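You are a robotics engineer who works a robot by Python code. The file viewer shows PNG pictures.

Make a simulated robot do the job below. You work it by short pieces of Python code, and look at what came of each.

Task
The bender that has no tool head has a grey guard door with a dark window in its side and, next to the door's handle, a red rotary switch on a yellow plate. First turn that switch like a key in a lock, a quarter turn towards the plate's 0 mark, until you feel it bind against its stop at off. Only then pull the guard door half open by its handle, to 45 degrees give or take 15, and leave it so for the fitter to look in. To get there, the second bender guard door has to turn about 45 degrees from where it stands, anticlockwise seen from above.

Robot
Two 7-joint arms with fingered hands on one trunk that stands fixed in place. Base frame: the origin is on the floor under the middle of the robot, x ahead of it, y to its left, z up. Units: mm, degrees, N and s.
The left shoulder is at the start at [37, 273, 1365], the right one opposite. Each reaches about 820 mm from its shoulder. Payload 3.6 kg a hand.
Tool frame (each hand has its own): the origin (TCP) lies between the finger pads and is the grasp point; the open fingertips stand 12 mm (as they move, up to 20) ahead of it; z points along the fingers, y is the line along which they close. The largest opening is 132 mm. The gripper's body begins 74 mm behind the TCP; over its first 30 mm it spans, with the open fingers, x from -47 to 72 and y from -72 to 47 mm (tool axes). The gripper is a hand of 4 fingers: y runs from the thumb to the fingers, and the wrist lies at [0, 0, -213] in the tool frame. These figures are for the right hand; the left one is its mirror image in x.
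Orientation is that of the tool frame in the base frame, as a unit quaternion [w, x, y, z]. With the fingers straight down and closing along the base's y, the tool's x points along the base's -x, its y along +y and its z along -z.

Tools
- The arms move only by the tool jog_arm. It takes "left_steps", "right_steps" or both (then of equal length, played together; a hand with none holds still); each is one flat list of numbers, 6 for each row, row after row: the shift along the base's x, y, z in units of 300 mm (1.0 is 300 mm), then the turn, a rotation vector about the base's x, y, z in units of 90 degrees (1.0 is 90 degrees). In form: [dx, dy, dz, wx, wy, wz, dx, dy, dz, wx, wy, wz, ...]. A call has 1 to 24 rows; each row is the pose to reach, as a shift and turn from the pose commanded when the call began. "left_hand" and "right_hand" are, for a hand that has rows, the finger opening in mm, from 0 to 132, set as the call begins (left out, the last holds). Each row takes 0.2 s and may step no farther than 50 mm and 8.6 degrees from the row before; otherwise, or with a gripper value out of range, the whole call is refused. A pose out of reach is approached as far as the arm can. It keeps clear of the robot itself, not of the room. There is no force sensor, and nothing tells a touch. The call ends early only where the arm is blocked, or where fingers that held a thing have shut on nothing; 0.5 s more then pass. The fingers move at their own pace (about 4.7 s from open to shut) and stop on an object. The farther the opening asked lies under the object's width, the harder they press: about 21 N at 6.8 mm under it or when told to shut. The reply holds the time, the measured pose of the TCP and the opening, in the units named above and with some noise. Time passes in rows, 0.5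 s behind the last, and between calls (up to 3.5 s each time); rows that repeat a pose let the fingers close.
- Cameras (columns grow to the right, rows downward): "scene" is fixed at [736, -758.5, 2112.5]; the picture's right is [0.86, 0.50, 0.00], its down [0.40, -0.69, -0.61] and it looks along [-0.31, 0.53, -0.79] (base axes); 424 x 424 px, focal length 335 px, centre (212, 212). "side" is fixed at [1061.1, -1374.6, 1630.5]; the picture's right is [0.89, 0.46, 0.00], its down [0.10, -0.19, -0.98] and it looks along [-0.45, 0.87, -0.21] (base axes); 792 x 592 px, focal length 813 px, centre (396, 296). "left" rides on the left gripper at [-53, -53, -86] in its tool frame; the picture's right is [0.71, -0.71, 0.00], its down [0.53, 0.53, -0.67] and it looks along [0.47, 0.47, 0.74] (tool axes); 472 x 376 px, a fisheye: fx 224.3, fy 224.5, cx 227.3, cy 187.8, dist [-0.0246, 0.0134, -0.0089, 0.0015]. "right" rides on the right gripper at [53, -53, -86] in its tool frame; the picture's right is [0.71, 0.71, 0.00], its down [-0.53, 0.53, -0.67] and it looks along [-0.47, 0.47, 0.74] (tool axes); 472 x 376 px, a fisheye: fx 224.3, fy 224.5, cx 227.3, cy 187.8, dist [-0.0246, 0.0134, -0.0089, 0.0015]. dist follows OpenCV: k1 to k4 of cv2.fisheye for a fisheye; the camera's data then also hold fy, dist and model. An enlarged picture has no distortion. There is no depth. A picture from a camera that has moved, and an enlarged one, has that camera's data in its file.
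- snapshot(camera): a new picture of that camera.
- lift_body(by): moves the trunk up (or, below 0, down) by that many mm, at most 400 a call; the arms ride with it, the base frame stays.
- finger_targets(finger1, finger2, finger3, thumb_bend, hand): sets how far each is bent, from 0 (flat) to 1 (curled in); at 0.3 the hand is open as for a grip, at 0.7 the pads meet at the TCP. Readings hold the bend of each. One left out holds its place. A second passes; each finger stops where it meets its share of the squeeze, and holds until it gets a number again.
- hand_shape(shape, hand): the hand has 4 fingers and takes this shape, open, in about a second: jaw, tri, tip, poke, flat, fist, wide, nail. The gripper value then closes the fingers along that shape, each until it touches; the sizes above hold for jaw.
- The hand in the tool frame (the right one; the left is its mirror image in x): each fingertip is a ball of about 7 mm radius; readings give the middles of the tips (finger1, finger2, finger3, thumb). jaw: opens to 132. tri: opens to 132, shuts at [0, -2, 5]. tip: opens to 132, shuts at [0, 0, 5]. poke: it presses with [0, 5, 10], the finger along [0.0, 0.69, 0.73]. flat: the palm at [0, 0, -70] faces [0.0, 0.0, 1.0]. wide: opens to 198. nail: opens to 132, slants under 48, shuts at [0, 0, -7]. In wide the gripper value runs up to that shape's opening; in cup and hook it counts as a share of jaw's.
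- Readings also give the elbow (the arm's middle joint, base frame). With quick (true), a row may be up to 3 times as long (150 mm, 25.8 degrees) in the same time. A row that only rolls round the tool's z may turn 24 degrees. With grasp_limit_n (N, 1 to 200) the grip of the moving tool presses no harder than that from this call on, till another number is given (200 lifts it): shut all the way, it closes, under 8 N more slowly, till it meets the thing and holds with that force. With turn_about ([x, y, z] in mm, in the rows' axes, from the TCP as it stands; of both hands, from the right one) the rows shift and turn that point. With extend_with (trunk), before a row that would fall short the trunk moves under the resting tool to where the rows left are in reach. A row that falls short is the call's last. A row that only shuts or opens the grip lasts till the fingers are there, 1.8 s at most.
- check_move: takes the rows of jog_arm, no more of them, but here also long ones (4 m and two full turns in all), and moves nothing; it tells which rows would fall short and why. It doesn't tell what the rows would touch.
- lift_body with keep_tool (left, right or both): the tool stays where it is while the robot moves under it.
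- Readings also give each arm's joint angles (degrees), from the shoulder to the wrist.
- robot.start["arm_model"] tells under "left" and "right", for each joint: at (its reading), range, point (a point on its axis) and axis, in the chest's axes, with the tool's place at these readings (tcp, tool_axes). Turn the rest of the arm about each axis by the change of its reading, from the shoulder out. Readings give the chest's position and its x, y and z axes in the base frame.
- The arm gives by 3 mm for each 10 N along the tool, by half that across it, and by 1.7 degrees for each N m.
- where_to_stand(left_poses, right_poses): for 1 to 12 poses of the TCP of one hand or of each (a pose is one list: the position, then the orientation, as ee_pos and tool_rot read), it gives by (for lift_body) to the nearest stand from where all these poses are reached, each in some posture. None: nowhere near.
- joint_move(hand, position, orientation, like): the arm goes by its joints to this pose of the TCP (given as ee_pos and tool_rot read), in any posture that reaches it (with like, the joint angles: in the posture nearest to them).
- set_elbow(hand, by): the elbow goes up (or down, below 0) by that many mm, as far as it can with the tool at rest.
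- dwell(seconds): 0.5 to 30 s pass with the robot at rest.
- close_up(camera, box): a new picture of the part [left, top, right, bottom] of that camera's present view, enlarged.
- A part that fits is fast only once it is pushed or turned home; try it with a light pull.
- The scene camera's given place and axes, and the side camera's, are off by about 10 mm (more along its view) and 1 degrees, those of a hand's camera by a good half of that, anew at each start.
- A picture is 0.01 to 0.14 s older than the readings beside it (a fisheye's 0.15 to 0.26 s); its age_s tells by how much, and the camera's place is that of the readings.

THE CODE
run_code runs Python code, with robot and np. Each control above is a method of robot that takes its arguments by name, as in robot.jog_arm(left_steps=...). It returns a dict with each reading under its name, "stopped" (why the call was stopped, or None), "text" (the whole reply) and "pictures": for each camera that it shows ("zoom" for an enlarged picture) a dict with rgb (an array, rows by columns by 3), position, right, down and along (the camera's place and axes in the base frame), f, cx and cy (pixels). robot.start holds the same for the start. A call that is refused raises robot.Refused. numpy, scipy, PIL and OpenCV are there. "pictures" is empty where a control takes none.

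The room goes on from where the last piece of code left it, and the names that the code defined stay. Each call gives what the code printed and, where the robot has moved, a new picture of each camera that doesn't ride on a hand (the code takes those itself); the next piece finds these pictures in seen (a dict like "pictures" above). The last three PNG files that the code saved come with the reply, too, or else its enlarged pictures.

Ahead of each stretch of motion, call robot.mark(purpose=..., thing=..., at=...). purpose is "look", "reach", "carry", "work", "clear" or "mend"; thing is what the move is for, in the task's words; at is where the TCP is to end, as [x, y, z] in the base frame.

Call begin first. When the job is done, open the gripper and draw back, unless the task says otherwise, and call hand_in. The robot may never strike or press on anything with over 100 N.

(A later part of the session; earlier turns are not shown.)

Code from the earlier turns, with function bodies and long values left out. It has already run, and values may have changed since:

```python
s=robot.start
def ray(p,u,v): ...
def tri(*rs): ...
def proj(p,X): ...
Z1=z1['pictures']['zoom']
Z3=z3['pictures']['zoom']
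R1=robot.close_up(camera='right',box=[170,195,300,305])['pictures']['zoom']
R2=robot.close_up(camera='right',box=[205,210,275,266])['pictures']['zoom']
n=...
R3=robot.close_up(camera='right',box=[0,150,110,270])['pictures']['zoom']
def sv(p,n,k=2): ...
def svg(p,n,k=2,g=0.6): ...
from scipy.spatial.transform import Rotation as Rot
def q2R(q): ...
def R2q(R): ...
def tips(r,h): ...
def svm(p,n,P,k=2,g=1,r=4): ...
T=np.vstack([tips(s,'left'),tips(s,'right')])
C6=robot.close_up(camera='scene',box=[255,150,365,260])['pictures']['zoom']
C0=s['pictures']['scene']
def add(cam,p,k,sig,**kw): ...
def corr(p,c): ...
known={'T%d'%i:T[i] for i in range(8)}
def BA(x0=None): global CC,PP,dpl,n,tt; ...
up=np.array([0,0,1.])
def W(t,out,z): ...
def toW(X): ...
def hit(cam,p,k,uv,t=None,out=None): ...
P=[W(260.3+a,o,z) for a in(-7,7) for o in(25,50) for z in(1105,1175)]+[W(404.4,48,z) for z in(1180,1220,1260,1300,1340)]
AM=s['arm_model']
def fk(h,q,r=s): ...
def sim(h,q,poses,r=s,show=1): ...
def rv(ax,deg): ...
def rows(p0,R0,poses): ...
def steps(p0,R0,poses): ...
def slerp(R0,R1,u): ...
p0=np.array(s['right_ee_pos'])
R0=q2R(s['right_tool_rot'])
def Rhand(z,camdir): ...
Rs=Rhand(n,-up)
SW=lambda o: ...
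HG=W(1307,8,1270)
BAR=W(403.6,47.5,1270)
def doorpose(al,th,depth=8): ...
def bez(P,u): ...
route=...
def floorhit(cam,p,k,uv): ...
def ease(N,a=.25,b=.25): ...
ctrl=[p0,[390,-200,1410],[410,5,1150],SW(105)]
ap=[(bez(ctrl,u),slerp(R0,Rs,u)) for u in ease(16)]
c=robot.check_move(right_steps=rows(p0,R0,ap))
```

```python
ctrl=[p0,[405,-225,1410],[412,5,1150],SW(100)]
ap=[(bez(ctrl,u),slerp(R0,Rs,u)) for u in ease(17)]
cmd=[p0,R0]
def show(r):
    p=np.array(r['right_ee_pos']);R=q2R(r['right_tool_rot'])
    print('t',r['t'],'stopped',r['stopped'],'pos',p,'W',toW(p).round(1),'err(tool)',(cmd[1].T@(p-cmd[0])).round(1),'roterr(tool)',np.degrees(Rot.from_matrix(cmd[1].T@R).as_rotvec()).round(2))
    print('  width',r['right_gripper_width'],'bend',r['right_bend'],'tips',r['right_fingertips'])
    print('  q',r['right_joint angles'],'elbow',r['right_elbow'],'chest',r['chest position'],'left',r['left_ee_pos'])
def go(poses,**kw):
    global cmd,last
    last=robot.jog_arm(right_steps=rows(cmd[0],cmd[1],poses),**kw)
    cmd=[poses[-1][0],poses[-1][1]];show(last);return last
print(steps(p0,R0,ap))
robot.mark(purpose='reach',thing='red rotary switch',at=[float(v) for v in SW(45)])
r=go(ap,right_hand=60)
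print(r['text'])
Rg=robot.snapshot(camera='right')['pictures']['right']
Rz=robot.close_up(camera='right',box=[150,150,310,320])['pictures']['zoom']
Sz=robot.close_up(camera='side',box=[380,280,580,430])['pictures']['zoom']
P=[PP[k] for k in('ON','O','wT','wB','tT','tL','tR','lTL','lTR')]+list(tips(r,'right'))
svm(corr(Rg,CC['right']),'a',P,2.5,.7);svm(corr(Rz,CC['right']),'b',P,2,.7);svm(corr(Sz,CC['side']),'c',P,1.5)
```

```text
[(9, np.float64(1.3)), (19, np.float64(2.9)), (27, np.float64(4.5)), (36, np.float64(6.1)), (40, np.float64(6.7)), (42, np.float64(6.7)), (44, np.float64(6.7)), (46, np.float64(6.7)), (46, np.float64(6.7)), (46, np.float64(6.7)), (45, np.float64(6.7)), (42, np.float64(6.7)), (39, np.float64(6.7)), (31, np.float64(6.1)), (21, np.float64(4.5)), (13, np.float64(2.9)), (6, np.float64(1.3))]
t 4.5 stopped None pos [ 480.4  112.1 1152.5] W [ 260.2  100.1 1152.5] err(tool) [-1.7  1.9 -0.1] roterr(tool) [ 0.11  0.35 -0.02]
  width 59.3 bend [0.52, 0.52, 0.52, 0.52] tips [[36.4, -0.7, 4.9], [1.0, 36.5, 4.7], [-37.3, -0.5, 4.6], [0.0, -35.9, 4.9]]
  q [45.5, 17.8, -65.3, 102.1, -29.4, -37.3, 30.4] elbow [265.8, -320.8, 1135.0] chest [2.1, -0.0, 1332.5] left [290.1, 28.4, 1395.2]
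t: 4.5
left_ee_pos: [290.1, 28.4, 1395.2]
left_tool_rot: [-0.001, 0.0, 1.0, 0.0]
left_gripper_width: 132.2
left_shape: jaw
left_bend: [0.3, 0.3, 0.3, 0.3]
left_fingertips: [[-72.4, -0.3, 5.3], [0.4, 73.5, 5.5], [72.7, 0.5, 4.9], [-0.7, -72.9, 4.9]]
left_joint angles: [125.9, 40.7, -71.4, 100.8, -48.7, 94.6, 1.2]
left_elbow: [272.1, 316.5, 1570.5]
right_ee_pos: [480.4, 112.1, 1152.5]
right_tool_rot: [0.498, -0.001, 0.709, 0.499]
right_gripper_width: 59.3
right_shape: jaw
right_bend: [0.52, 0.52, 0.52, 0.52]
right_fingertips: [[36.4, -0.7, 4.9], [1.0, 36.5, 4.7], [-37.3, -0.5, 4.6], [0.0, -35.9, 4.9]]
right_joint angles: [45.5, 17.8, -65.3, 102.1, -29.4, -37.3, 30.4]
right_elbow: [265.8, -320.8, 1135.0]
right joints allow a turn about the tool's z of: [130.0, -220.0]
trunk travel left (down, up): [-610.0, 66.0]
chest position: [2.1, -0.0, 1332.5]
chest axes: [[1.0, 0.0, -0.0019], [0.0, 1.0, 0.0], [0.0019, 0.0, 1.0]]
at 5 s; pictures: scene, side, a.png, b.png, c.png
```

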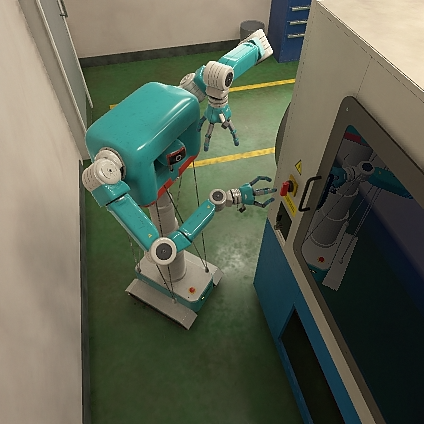

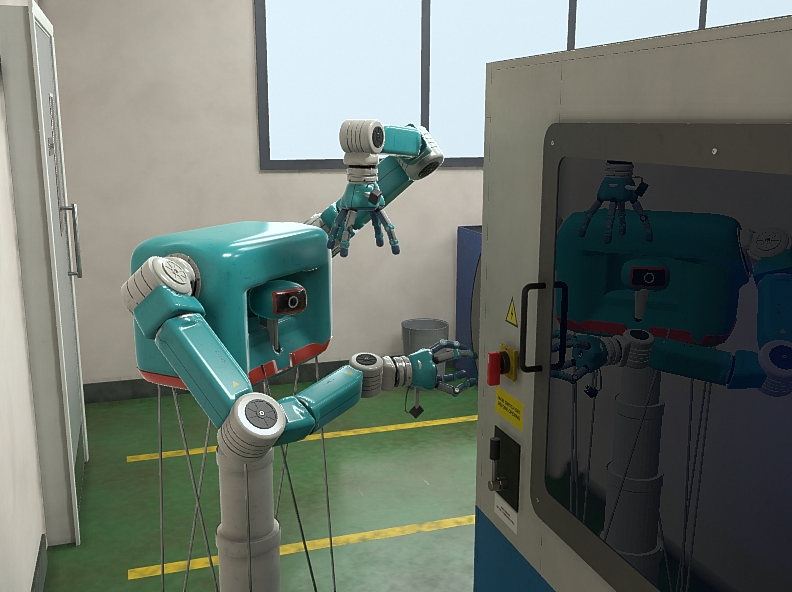

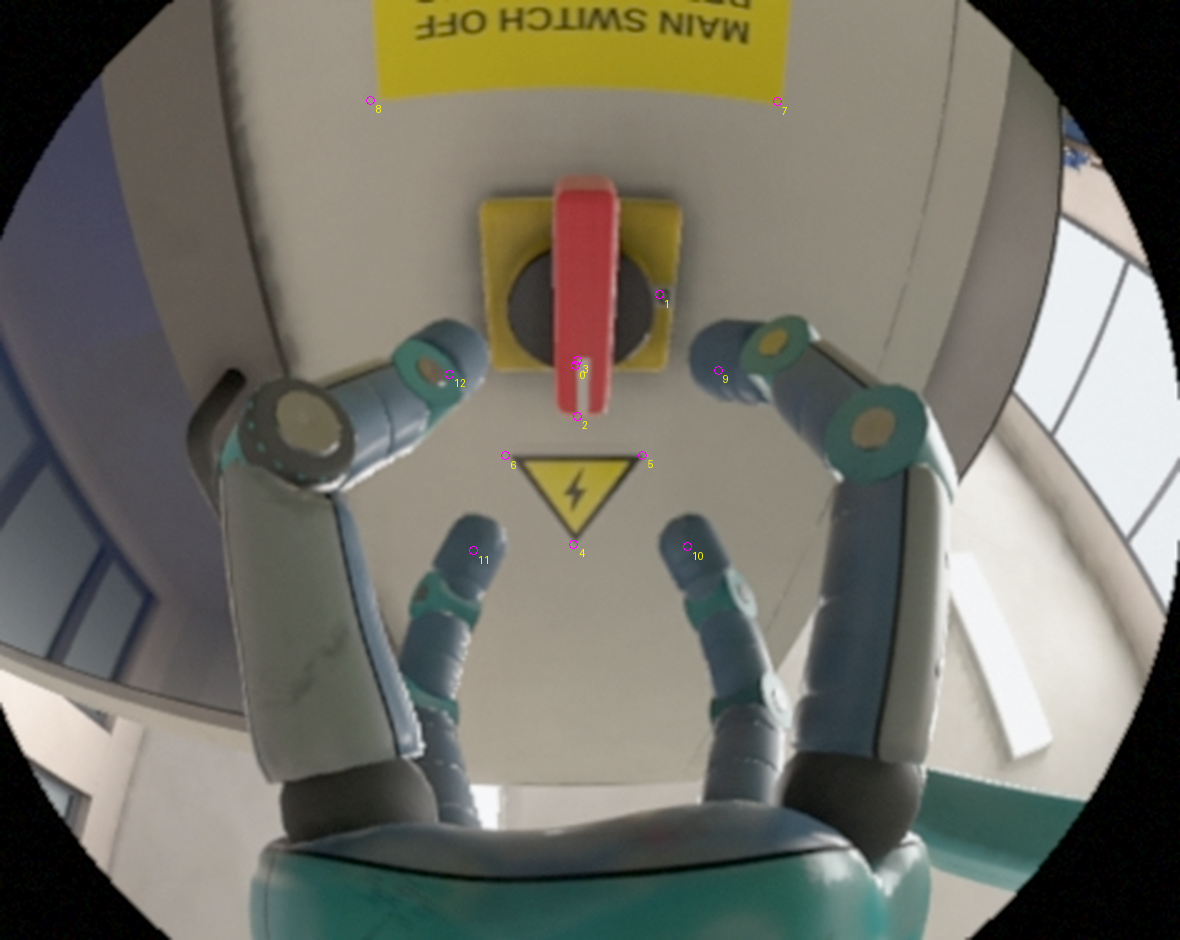

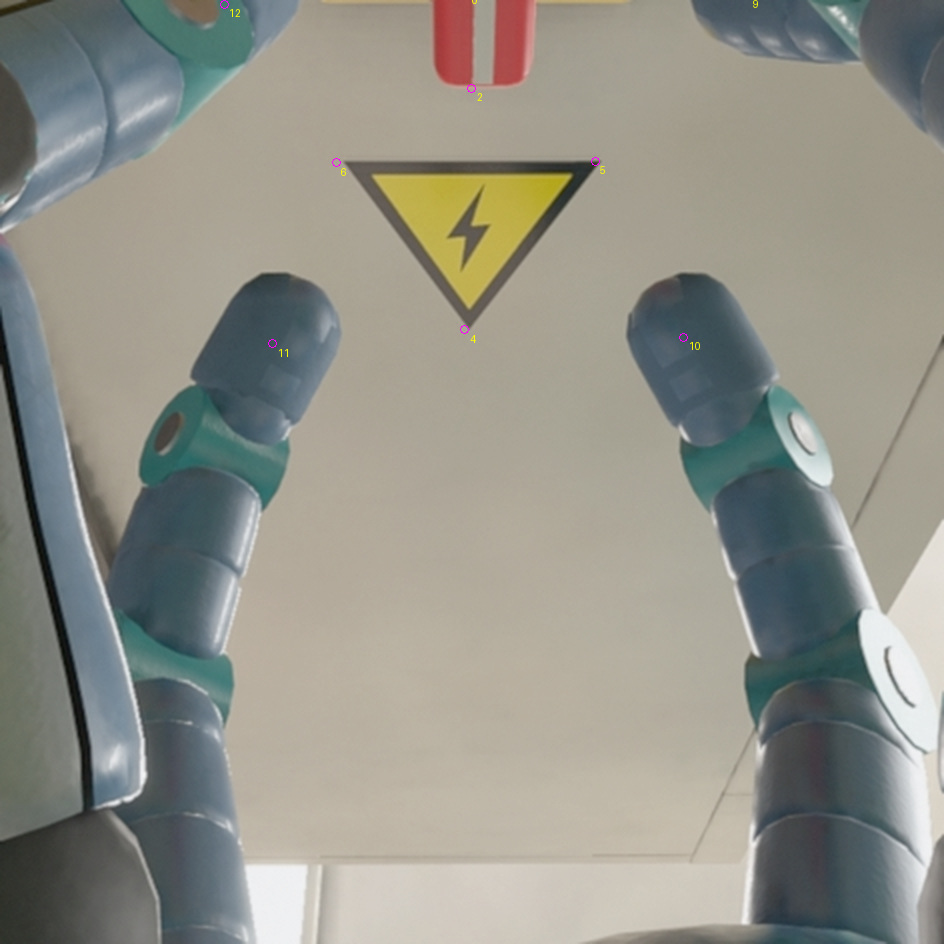

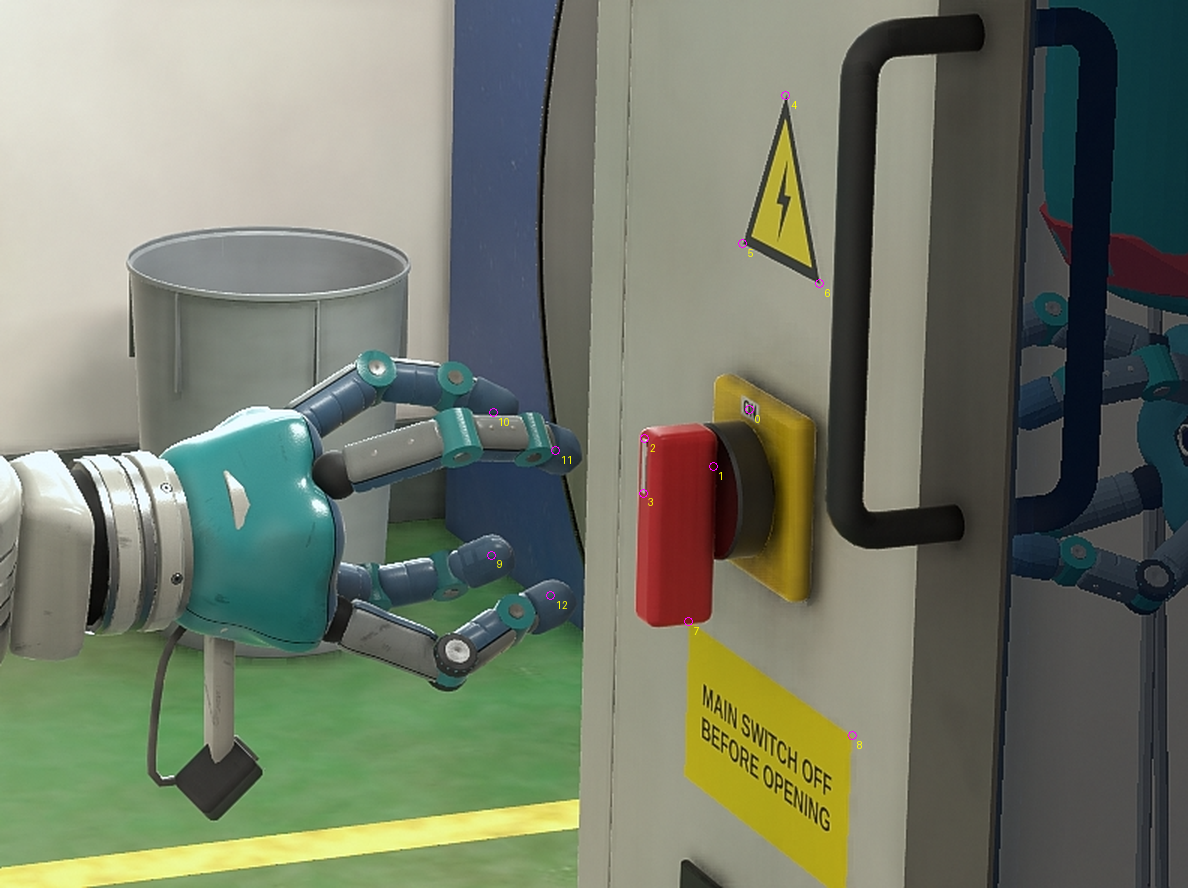

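```python
r2=robot.snapshot(camera='right');print({k:v for k,v in r2.items() if k.startswith('right')});print(r2['pictures']['right']['position'],Rg['position'],Rz['position'])
for i,X in enumerate(tips(r2 if 'right_ee_pos' in r2 else r,'right')): known['U%d'%i]=X
add('right',Rg,2.5,2,lTR=(380,100),lTL=(783,102),wB=(584,358),O=(664,296))
add('right',Rz,2,3,tT=(469,329),tL=(602,161),tR=(343,161),wT=(483,85))
add('side',Sz,1.5,4,U0=(492,557),U2=(557,450),U3=(552,601))
BA()
print(toW(p0),toW(cmd[0]))
Hz=robot.close_up(camera='right',box=[20,110,120,230])['pictures']['zoom']
svm(corr(Hz,CC['right']),'a',[W(403.6,47.5,z) for z in(1180,1200,1220,1260)]+[PP['hB']],2,.7)
```

```text
{}
[ 420.7   51.  1077.5] [ 420.7   51.  1077.5] [ 420.7   51.  1077.5]
rms 0.5948723906631165 angle 45.062120616629265 d 519.0718029372176
  big scene top [-3.6 -3.7]
side [ 3.5  -3.38  4.23  0.28  0.74  0.07]
scene [-2.47 -2.07  0.32  1.16 -0.17 -0.23]
left [-11.26  -1.29   9.14   0.41  -0.18   0.14]
right [-3.21 -5.94 -2.37 -0.56  0.07 -0.04]
O [ 523.2  196.9 1150. ]  t,out 231.3 10.1
ON [ 543.3  176.9 1178.2]  t,out 259.6 10.1
blue [439.9 293.8 757.6]  t,out 103.9 0.4
blue2 [1412.6 -676.4  757.6]  t,out 1477.7 0.1
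floor [440.3 294.9   0.6]  t,out 103.4 -0.7
hB [ 647.3   76.7 1179.3]  t,out 404.0 7.6
hT [ 647.5   77.3 1339.8]  t,out 403.8 7.0
lBL [ 504.6  229.8 1020.5]  t,out 194.9 -0.0
lBR [ 596.1  138.5 1020.5]  t,out 324.2 -0.1
lTL [ 504.7  229.8 1079.7]  t,out 194.9 -0.0
lTR [ 596.1  138.5 1079.8]  t,out 324.2 -0.0
scr [653.9  68.8 915.1]  t,out 414.2 8.5
scr2 [ 653.9   68.9 1599.8]  t,out 414.2 8.5
scr3 [1254.6 -530.6  915.1]  t,out 1262.9 8.5
tL [ 529.3  205.1 1229.8]  t,out 229.8 0.0
tR [ 571.4  163.1 1229.8]  t,out 289.3 0.1
tT [ 550.4  184.  1289.2]  t,out 259.6 0.1
top [ 442.3  293.3 1755. ]  t,out 105.9 -1.0
wB [ 515.3  148.7 1151.7]  t,out 259.7 49.8
wT [ 515.2  148.8 1171.2]  t,out 259.6 49.9
[ 289.43174517  507.29407458 1455.9       ] [ 261.02222522  100.32996645 1150.        ]
at 5 s; pictures: a.png
```

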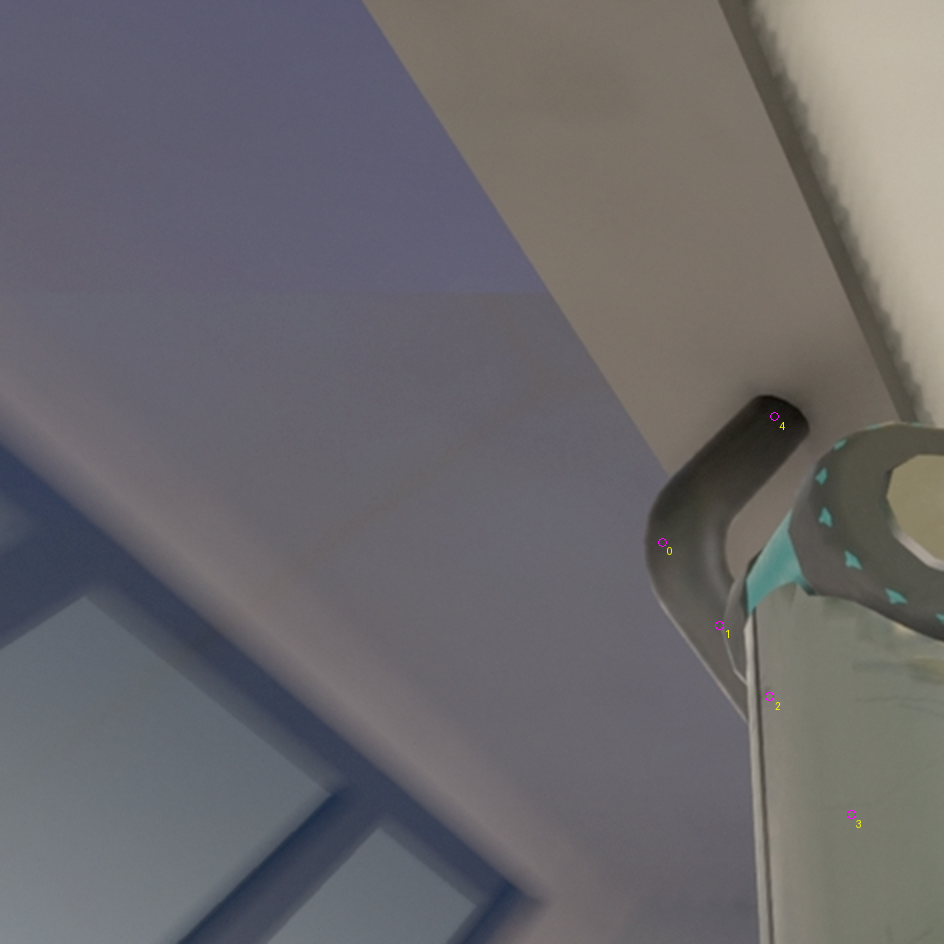

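```python
Rs=Rhand(n,-up)
SW=lambda o:W(259.7,o,1150.0)
robot.mark(purpose='reach',thing='red rotary switch',at=[float(v) for v in SW(41.5)])
a0=cmd[0];tgt=SW(41.5)+np.array([0,0,-1.2])+tt*.4
r=go([(a0+(tgt-a0)*u,Rs) for u in ease(5,.3,.5)],right_hand=48)
e=SW(41.5)-np.array(r['right_ee_pos']);print(e)
if r['stopped'] is None and np.linalg.norm(e)<4:
    r=go([(cmd[0],Rs)],right_hand=0)
def look(box,P=()):
    global Rg,Sz,Rz
    Rg=robot.snapshot(camera='right')['pictures']['right']
    Sz=robot.close_up(camera='side',box=box)['pictures']['zoom']
    svm(corr(Rg,CC['right']),'a',P,2.5,.7);svm(corr(Sz,CC['side']),'b',P,1.5)
look([420,310,560,415])
```

```text
t 5.9 stopped None pos [ 519.7  153.8 1150.6] W [ 259.2   43.1 1150.6] err(tool) [-0.7  1.9 -1.6] roterr(tool) [-0.35  0.06 -0.13]
  width 47.3 bend [0.56, 0.56, 0.55, 0.56] tips [[30.7, -0.1, 5.6], [0.5, 31.1, 4.9], [-30.4, 0.8, 4.2], [0.5, -30.9, 4.7]]
  q [49.2, 9.3, -62.6, 86.5, -31.9, -30.6, 32.8] elbow [274.3, -271.1, 1137.4] chest [2.1, -0.0, 1332.5] left [290.1, 28.4, 1395.2]
[ 1.46255326  0.82376934 -0.6       ]
t 7.6 stopped None pos [ 522.7  154.5 1149.8] W [ 260.9   40.5 1149.8] err(tool) [-1.3  0.2  1. ] roterr(tool) [-0.35  0.06 -0.13]
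  width 23.4 bend [0.65, 0.65, 0.64, 0.63] tips [[16.4, -0.3, 4.8], [-0.5, 15.6, 4.2], [-17.5, -0.3, 5.2], [0.3, -16.8, 3.8]]
  q [49.3, 9.2, -62.6, 86.5, -31.7, -30.6, 32.7] elbow [273.5, -269.3, 1137.0] chest [2.5, 0.2, 1332.5] left [290.5, 28.6, 1395.1]
at 8 s; pictures: scene, side, a.png, b.png
```

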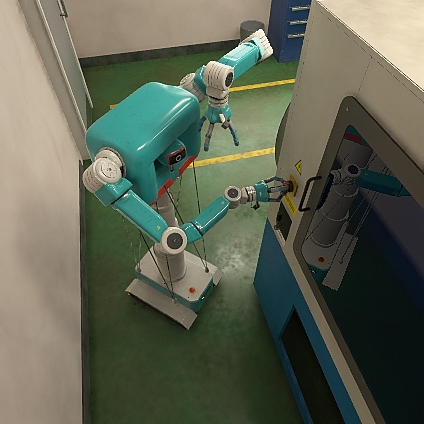

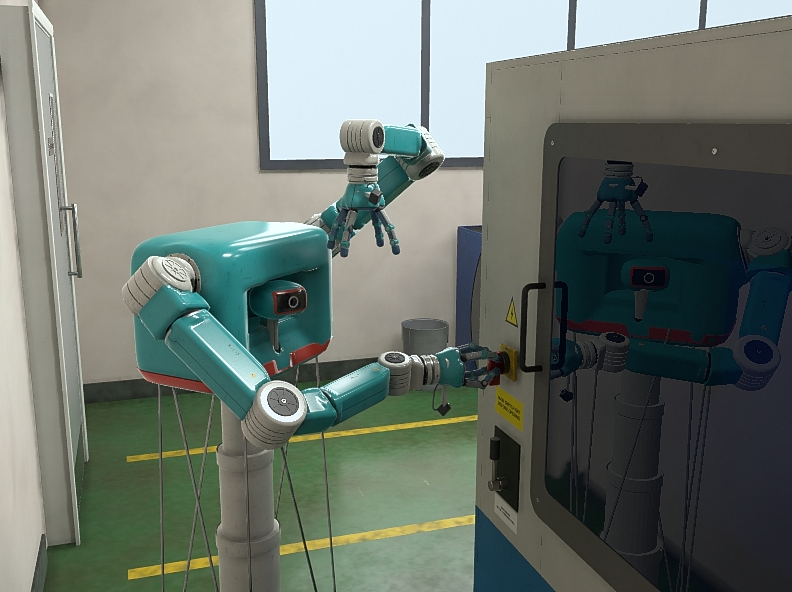

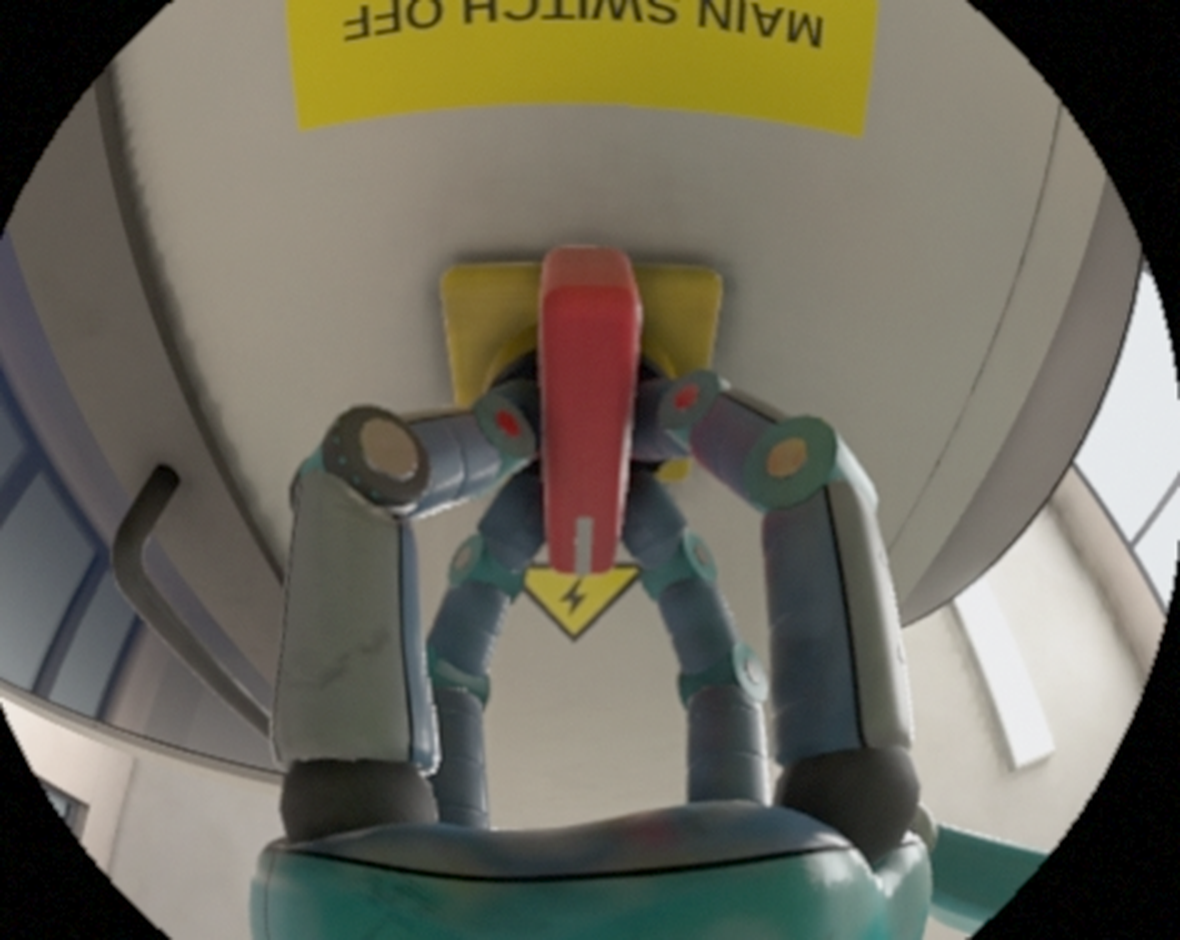

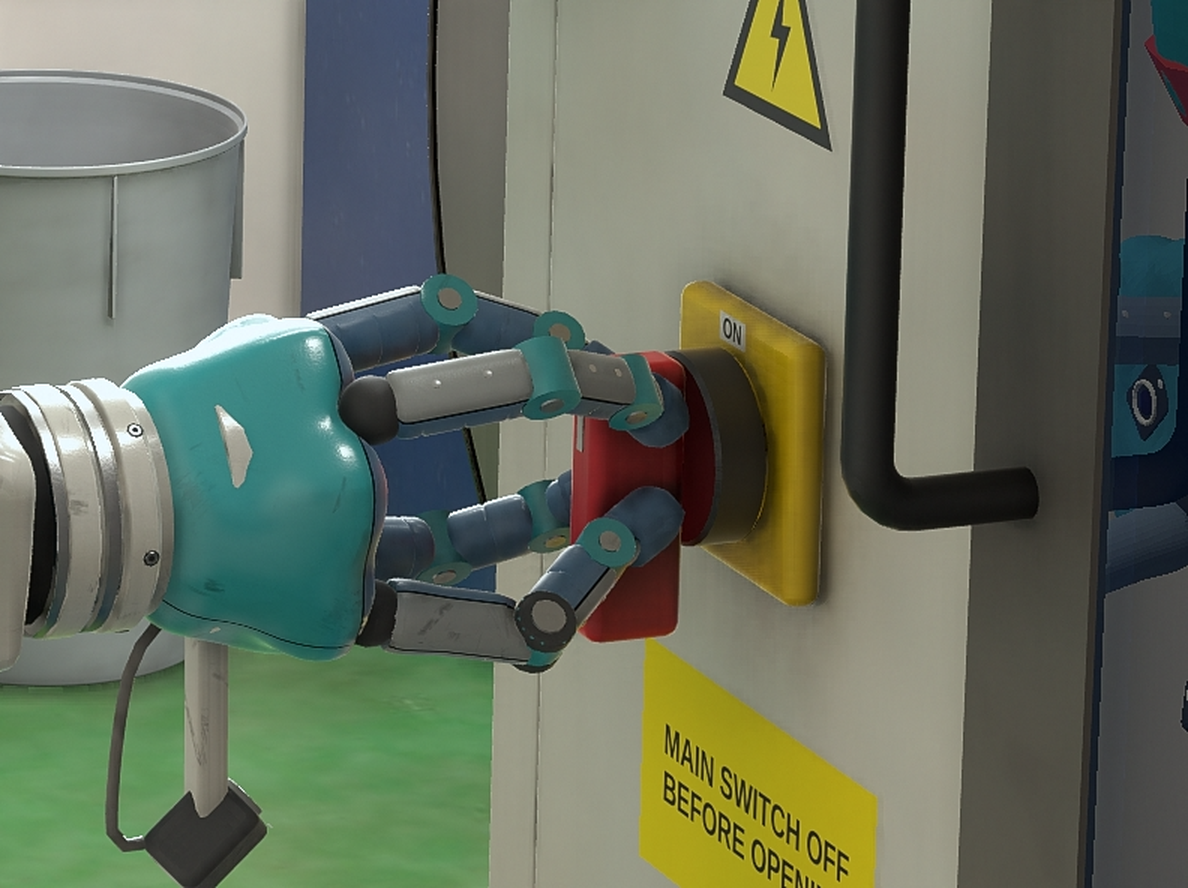

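```python
Rg0=Rg
robot.mark(purpose='work',thing='red rotary switch',at=[float(v) for v in SW(41.5)])
a0=cmd[0];tgt=SW(41.5)+np.array([0,0,-.5])
ps=[(a0+(tgt-a0)*u,rv(-n,92*u)@Rs) for u in ease(16,.15,.35)]
print(steps(*cmd,ps))
r=go(ps)
look([420,310,560,415])
Cz=robot.close_up(camera='scene',box=[250,155,320,225])['pictures']['zoom'];svm(Cz,'c',[],2,.7)
```

```text
[(0, np.float64(2.5)), (0, np.float64(5.6)), (0, np.float64(7.3)), (0, np.float64(7.3)), (0, np.float64(7.3)), (0, np.float64(7.3)), (0, np.float64(7.3)), (0, np.float64(7.3)), (0, np.float64(7.3)), (0, np.float64(7.3)), (0, np.float64(7.2)), (0, np.float64(6.3)), (0, np.float64(5.0)), (0, np.float64(3.7)), (0, np.float64(2.4)), (0, np.float64(1.1))]
t 11.3 stopped None pos [ 522.9  154.4 1149.5] W [ 261.1   40.4 1149.5] err(tool) [ 1.  -0.9  1.1] roterr(tool) [-0.17  0.24  0.86]
  width 23.3 bend [0.64, 0.65, 0.64, 0.63] tips [[17.1, 0.1, 4.4], [0.0, 16.3, 3.2], [-17.5, -0.3, 5.2], [0.4, -15.8, 4.6]]
  q [75.9, 15.3, -93.6, 87.0, -33.3, -48.3, -18.0] elbow [341.3, -265.0, 1261.2] chest [2.0, 0.5, 1332.2] left [290.8, 28.4, 1395.1]
at 11 s; pictures: scene, side, a.png, b.png, c.png
```

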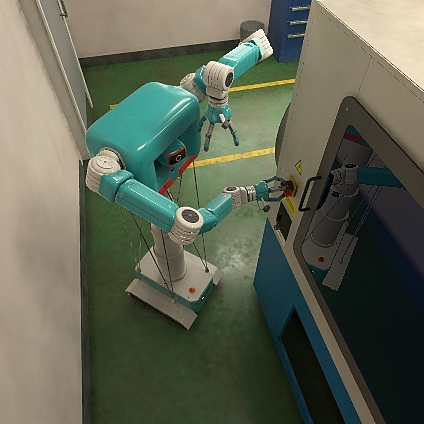

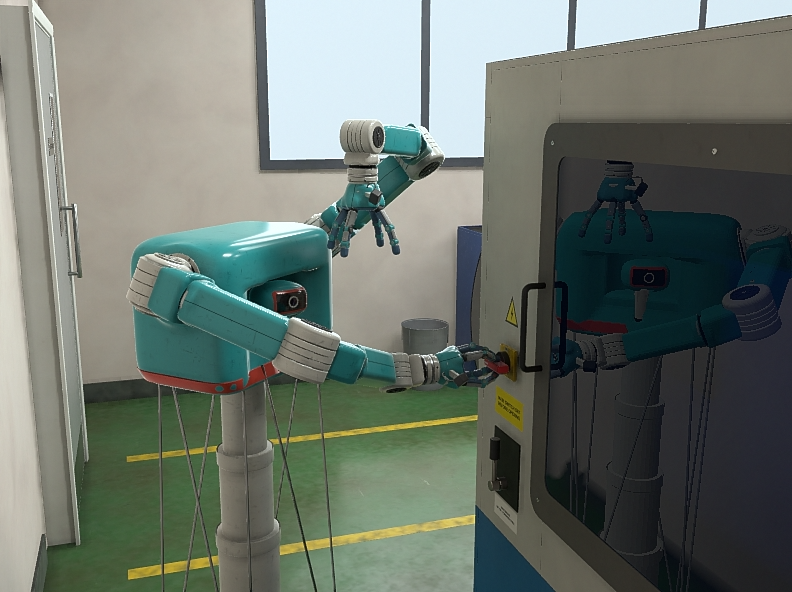

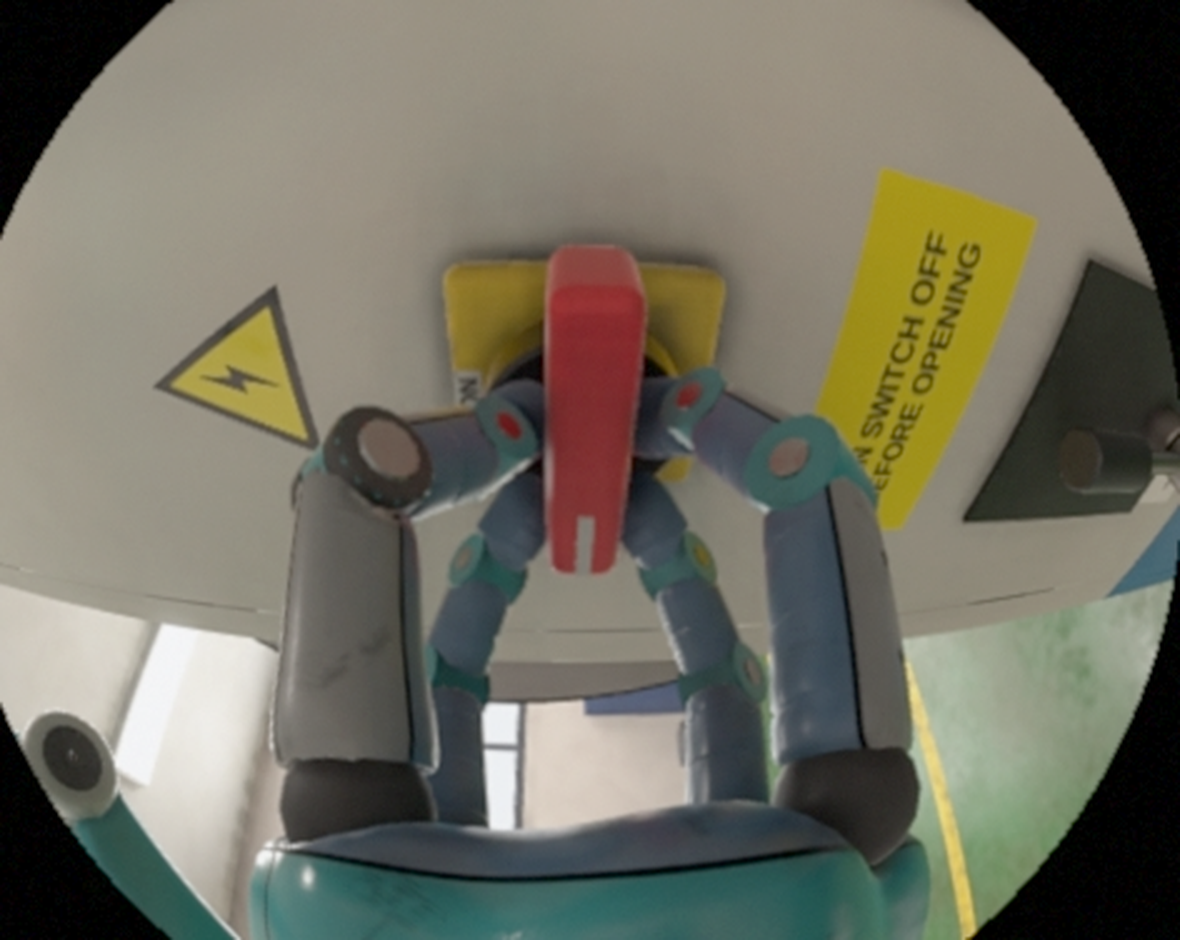

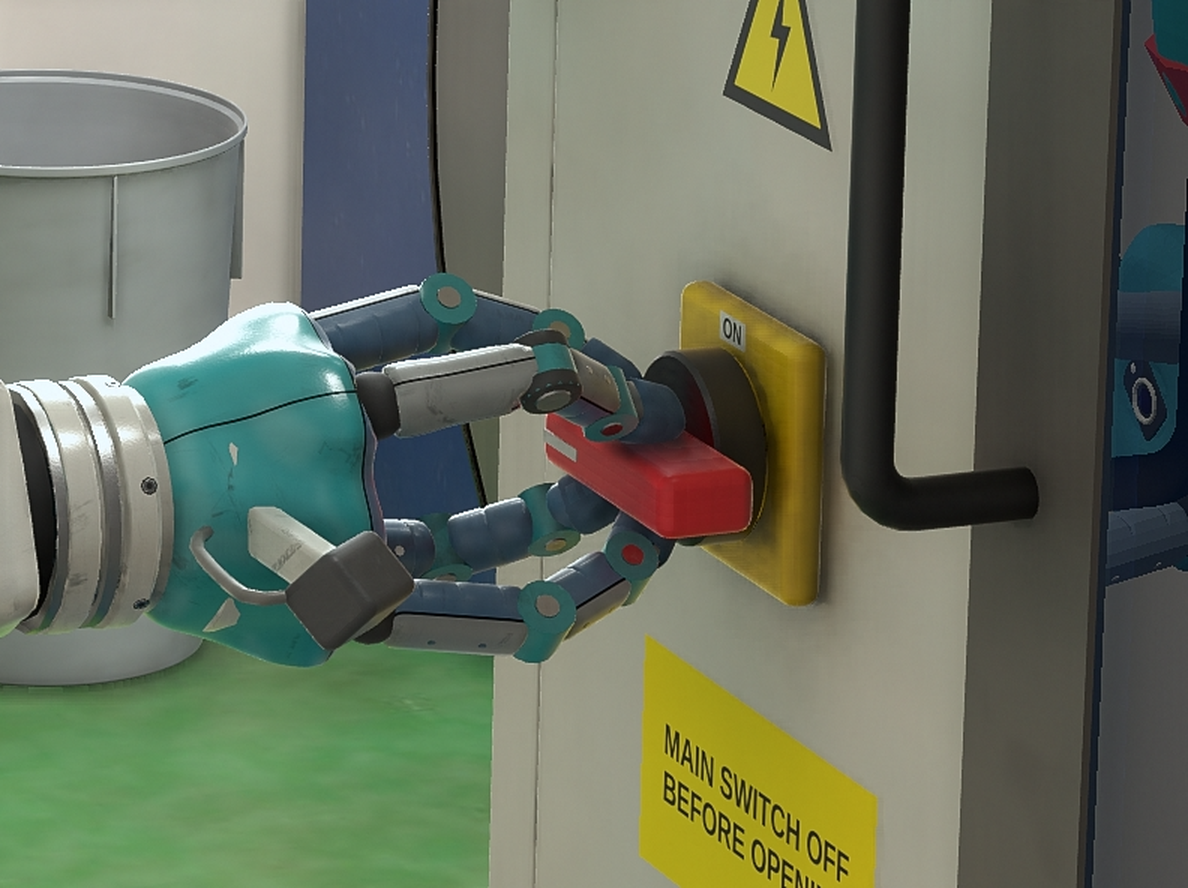

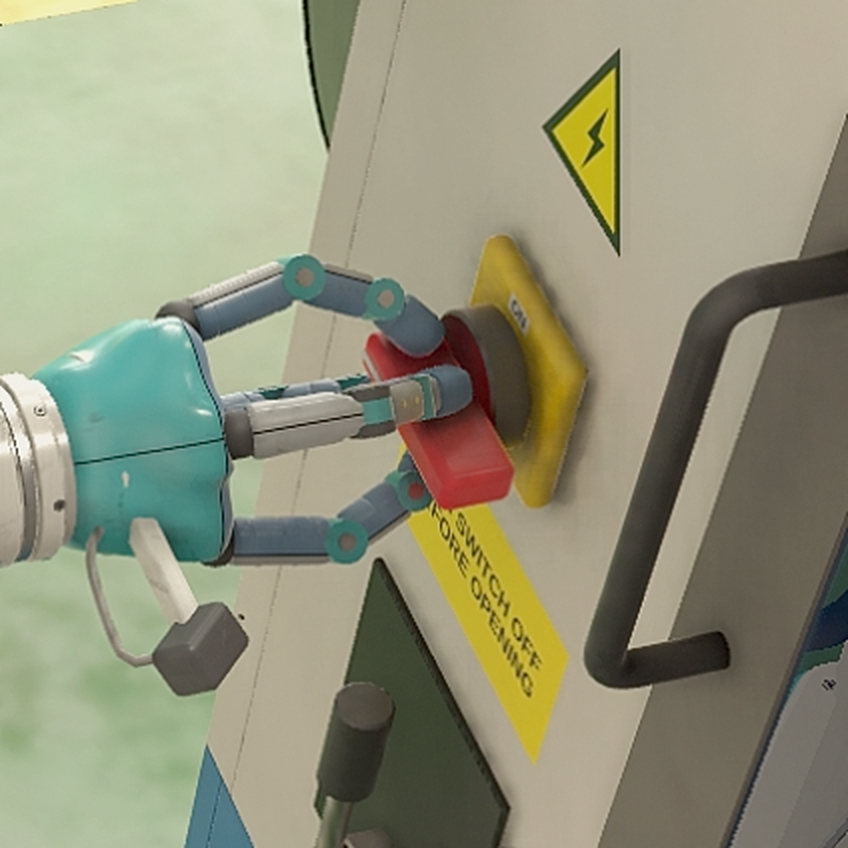

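```python
Sz1=Sz;Rg1=Rg
robot.mark(purpose='work',thing='red rotary switch',at=[float(v) for v in SW(41.5)])
r=go([(cmd[0],rv(-n,a)@Rs) for a in(93.5,95)])
look([420,310,560,415])
def redstat(p):
    im=p['rgb'].astype(int);m=(im[...,0]>90)&(im[...,0]>2*im[...,1]);m[:, :440]=0;m[:300]=0
    ys,xs=np.nonzero(m);return xs.mean().round(2),ys.mean().round(2),len(xs)
print(redstat(Sz1),redstat(Sz))
```

```text
t 12.2 stopped None pos [ 522.8  154.5 1149.6] W [ 260.9   40.4 1149.6] err(tool) [ 0.9 -0.9  1.1] roterr(tool) [-0.08  0.22  1.97]
  width 23.3 bend [0.64, 0.65, 0.64, 0.63] tips [[17.1, 0.1, 4.4], [0.0, 16.3, 3.2], [-18.6, -0.4, 5.3], [0.4, -15.8, 4.6]]
  q [76.3, 15.1, -94.1, 87.0, -33.4, -48.8, -19.3] elbow [342.9, -262.3, 1264.3] chest [2.0, 0.4, 1332.2] left [289.3, 28.8, 1394.3]
(np.float64(467.57), np.float64(329.33), 3054) (np.float64(467.53), np.float64(329.13), 3078)
at 12 s; pictures: scene, side, a.png, b.png
```

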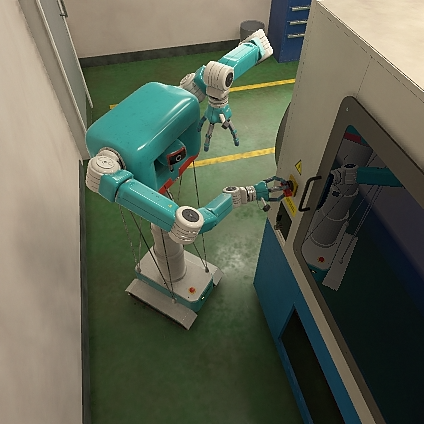

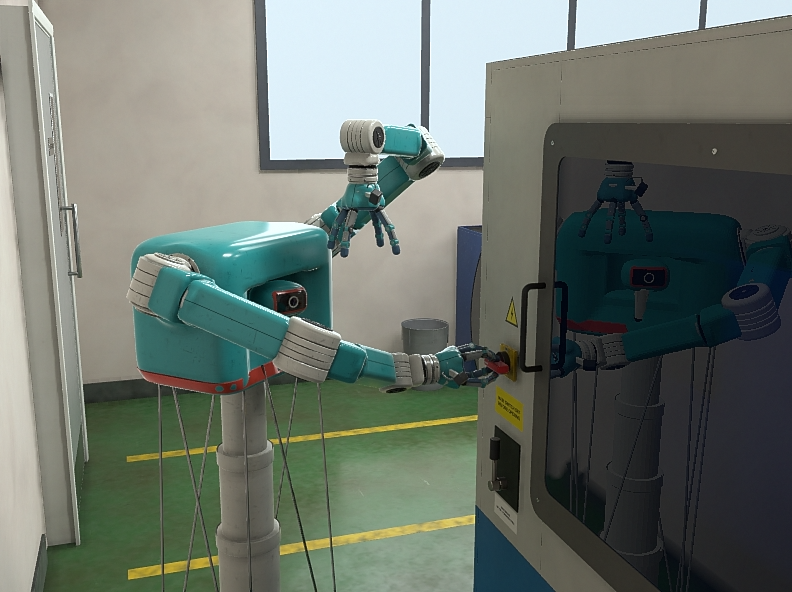

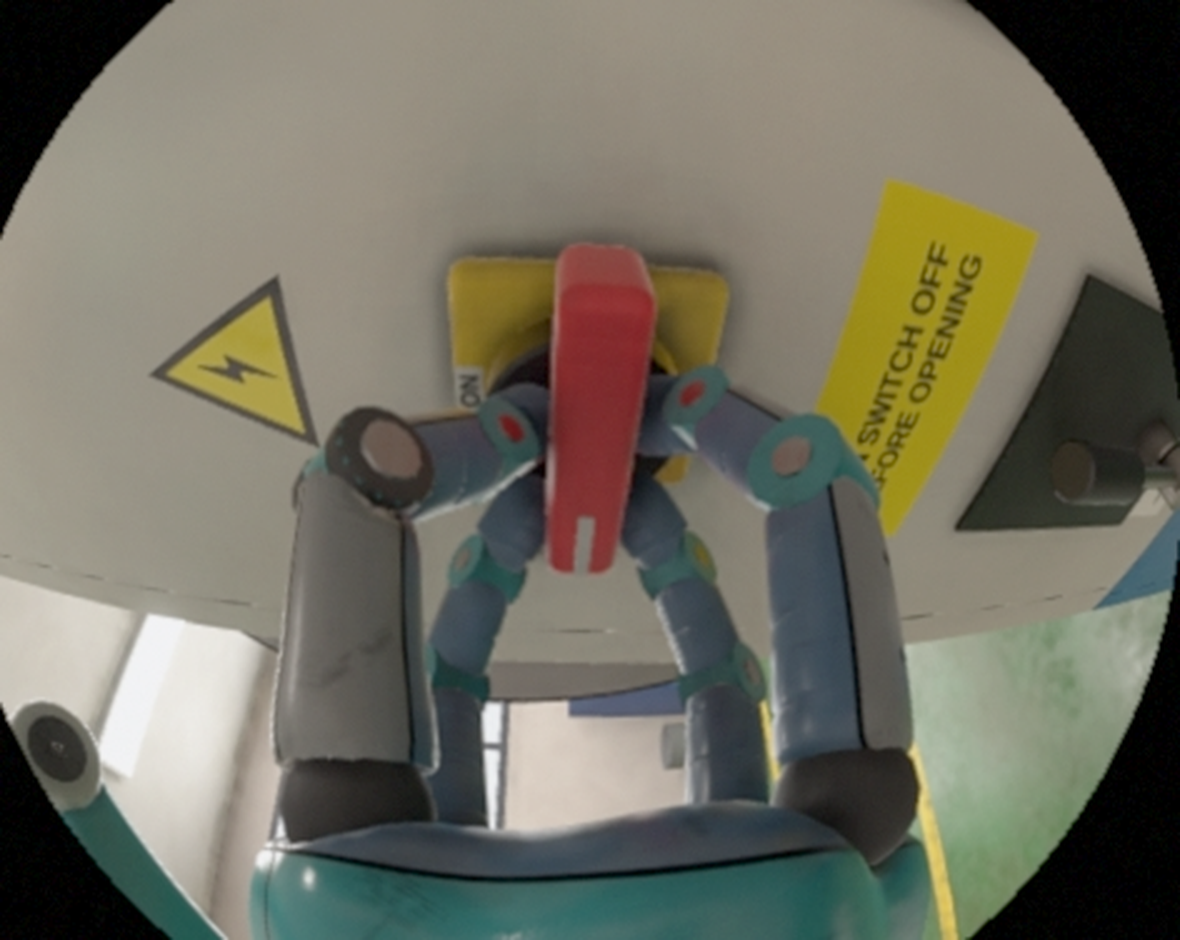

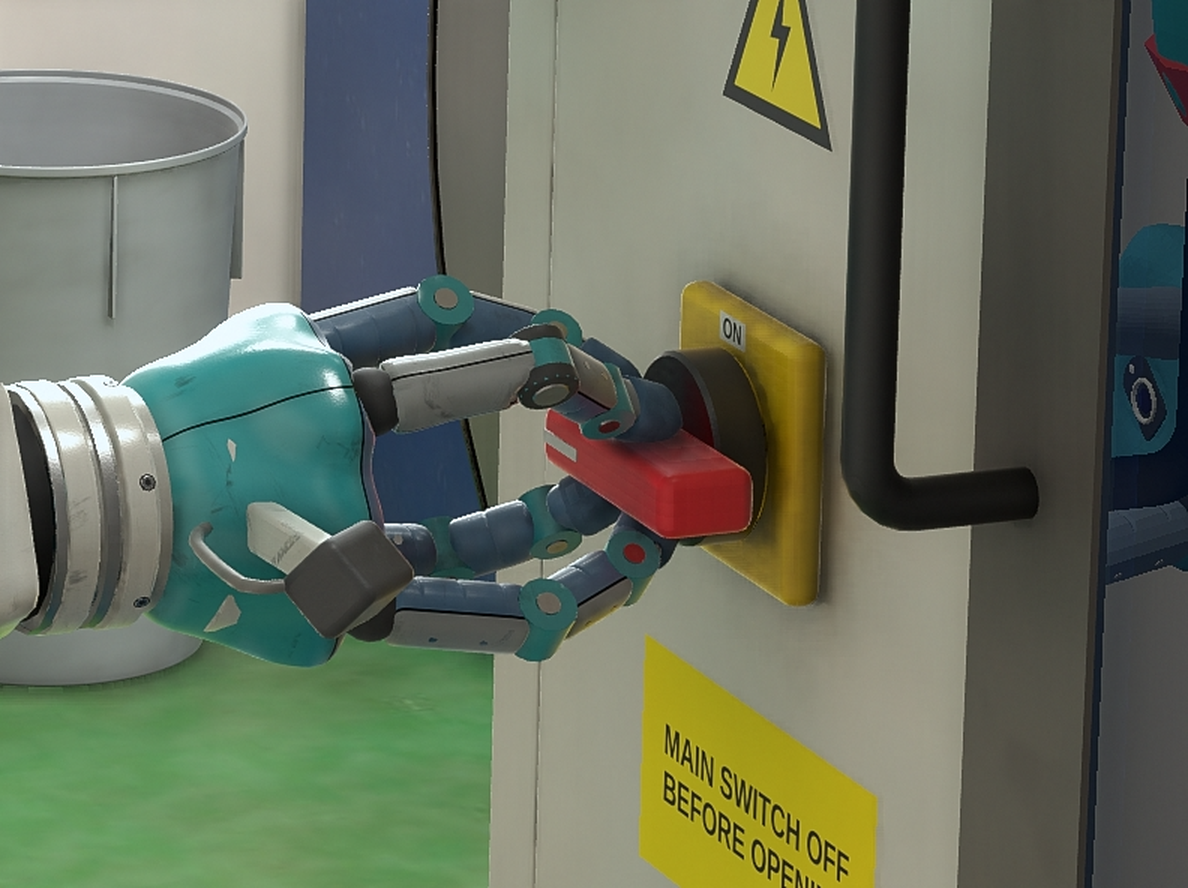

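```python
print('bar',[hit('side',Z1,1,uv,t=403.5) for uv in[(357,280),(383,280)]],[hit('right',R1,2,uv,out=47.5) for uv in[(112,600),(146,600)]],[hit('right',Rg0,2.5,uv,t=403.3) for uv in[(200,663),(160,625)]])
for o_ in(4,8,12): print('hinge',[hit('right',R3,2,uv,out=o_) for uv in[(376,421),(441,374)]])
print('door edge',[hit('right',R1,2,uv,out=8) for uv in[(208,600),(262,100)]],[hit('right',R3,2,uv,out=8) for uv in[(480,349),(200,566),(0,722)]])
ZH=1258
HG=W(1305,7,ZH);BAR=W(403.2,47.5,ZH)
BETA=-34
def dp(al,depth=3,dth=0): return doorpose(al,45+BETA+al+dth,depth)
Rh=dp(0)[1]
pre=dp(0,-40)[0]
ctrl=[cmd[0],SW(125),dp(0,-105)[0],pre]
def sm(x): x=np.clip(x,0,1);return x*x*(3-2*x)
mv=[(bez(ctrl,u),slerp(cmd[1],Rh,sm((u-.08)/.9))) for u in ease(12,.25,.25)]
print(steps(*cmd,mv));print([toW(p).round() for p,_ in mv])
route=mv[1::2]+[dp(0)]+[dp(a) for a in np.linspace(0,45,13)[1:]]+[dp(45,-35),dp(45,-60,-10)]
sim('right',last['right_joint angles'],route,last)
c=robot.check_move(right_steps=rows(*cmd,route));print(c['text'])
```

```text
bar [array([ 403.5,   53.6, 1264.8]), array([ 403.5,   40.9, 1263.8])] [array([ 409.4,   47.5, 1285.2]), array([ 396.2,   47.5, 1285.2])] [array([ 403.3,   49. , 1237.7]), array([ 403.3,   50.7, 1208.6])]
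hinge [array([1316.1,    4. , 1043.4]), array([1311.8,    4. ,  976.5])]
hinge [array([1309.1,    8. , 1046.8]), array([1304.8,    8. ,  980.3])]
hinge [array([1302. ,   12. , 1050.3]), array([1297.8,   12. ,  984.2])]
door edge [array([ 377.7,    8. , 1266.5]), array([377.7,   8. , 974.2])] [array([1297.3,    8. ,  941.3]), array([1298.5,    8. , 1208.8]), array([1298.1,    8. , 1334. ])]
[(6, np.float64(0.0)), (14, np.float64(0.0)), (21, np.float64(1.3)), (22, np.float64(3.4)), (23, np.float64(5.0)), (24, np.float64(5.8)), (24, np.float64(6.0)), (23, np.float64(5.5)), (22, np.float64(4.4)), (18, np.float64(2.4)), (12, np.float64(0.5)), (5, np.float64(0.0))]
[array([ 260.,   48., 1150.]), array([ 262.,   62., 1152.]), array([ 267.,   80., 1159.]), array([ 278.,   96., 1172.]), array([ 291.,  106., 1187.]), array([ 307.,  113., 1204.]), array([ 324.,  114., 1221.]), array([ 341.,  111., 1236.]), array([ 357.,  104., 1249.]), array([ 370.,   93., 1256.]), array([ 378.,   85., 1258.]), array([ 381.,   81., 1258.])]
0 [ 508.  139. 1152.] [ 76.  18. -95.  92. -34. -52. -21.] elbow [ 343. -277. 1267.] wrist [ 358.  -12. 1152.] 0.0
1 [ 496.  104. 1172.] [ 77.  23. -95. 103. -29. -60. -26.] elbow [ 345. -303. 1277.] wrist [ 334.  -34. 1171.] 0.0
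2 [ 504.   71. 1204.] [ 78.  25. -91. 109. -21. -73. -31.] elbow [ 347. -309. 1289.] wrist [ 319.  -35. 1203.] 0.0
3 [ 529.   48. 1236.] [ 80.  24. -86. 108. -14. -82. -34.] elbow [ 349. -300. 1300.] wrist [ 327.  -19. 1235.] 0.0
4 [ 563.   40. 1256.] [ 82.  22. -83. 101. -10. -84. -35.] elbow [ 351. -288. 1309.] wrist [ 354.   -3. 1256.] 0.0
5 [ 579.   41. 1258.] [ 82.  22. -83.  97.  -9. -81. -35.] elbow [ 352. -284. 1311.] wrist [ 370.    0. 1258.] 0.0
6 [ 621.   50. 1258.] [ 83.  19. -82.  86.  -9. -73. -34.] elbow [ 352. -269. 1312.] wrist [ 413.    9. 1258.] 0.0
7 [ 583.    5. 1258.] [ 81.  30. -84. 104. -11. -75. -34.] elbow [ 348. -332. 1316.] wrist [ 377.  -50. 1258.] 0.0
8 [ 548.  -42. 1258.] [ 78.  41. -85. 118. -14. -75. -33.] elbow [ 331. -392. 1322.] wrist [ 346. -110. 1258.] 0.0
9 [ 515.  -92. 1258.] [ 75.  54. -86. 129. -18. -70. -31.] elbow [ 301. -452. 1331.] wrist [ 318. -172. 1258.] 0.0
10 [ 486. -143. 1258.] [ 71.  67. -87. 137. -24. -62. -27.] elbow [ 252. -509. 1345.] wrist [ 295. -237. 1258.] 0.0
11 [ 461. -196. 1258.] [ 66.  82. -87. 142. -35. -50. -18.] elbow [ 186. -555. 1365.] wrist [ 276. -302. 1258.] 0.0
12 [ 439. -251. 1258.] [ 59.  96. -84. 141. -55. -37.   1.] elbow [ 115. -579. 1391.] wrist [ 262. -369. 1258.] 0.0
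13 [ 421. -307. 1258.] [ 53. 107. -83. 136. -87. -34.  34.] elbow [  61. -582. 1420.] wrist [ 251. -436. 1258.] 0.0
14 [ 406. -364. 1258.] [  50.  114.  -85.  128. -114.  -41.   62.] elbow [  33. -577. 1440.] wrist [ 245. -504. 1258.] 0.0
15 [ 395. -422. 1258.] [  47.  116.  -85.  116. -130.  -53.   79.] elbow [  24. -575. 1446.] wrist [ 244. -572. 1258.] 0.0
16 [ 388. -480. 1258.] [  45.  114.  -86.  101. -138.  -66.   89.] elbow [  30. -577. 1439.] wrist [ 247. -640. 1258.] 0.0
17 [ 385. -539. 1258.] [  44.  109.  -87.   83. -143.  -80.   97.] elbow [  49. -583. 1420.] wrist [ 255. -708. 1258.] 0.0
18 [ 385. -598. 1258.] [  44.  100.  -87.   59. -146.  -96.  106.] elbow [  84. -587. 1382.] wrist [ 267. -775. 1258.] 0.0
19 [ 364. -630. 1258.] [  41.   97.  -88.   48. -144. -105.  108.] elbow [  90. -588. 1367.] wrist [ 245. -806. 1258.] 0.0
20 [ 342. -644. 1258.] [  36.  106.  -90.   61. -136.  -97.  101.] elbow [  55. -587. 1400.] wrist [ 194. -797. 1258.] 0.0
every row is in reach
right fingertips at the last pose, as now bent (base frame): [[354.0, -649.0, 1248.0], [336.0, -633.0, 1248.0], [336.0, -632.0, 1272.0], [353.0, -649.0, 1271.0]]
at 12 s; pictures: scene, side
```

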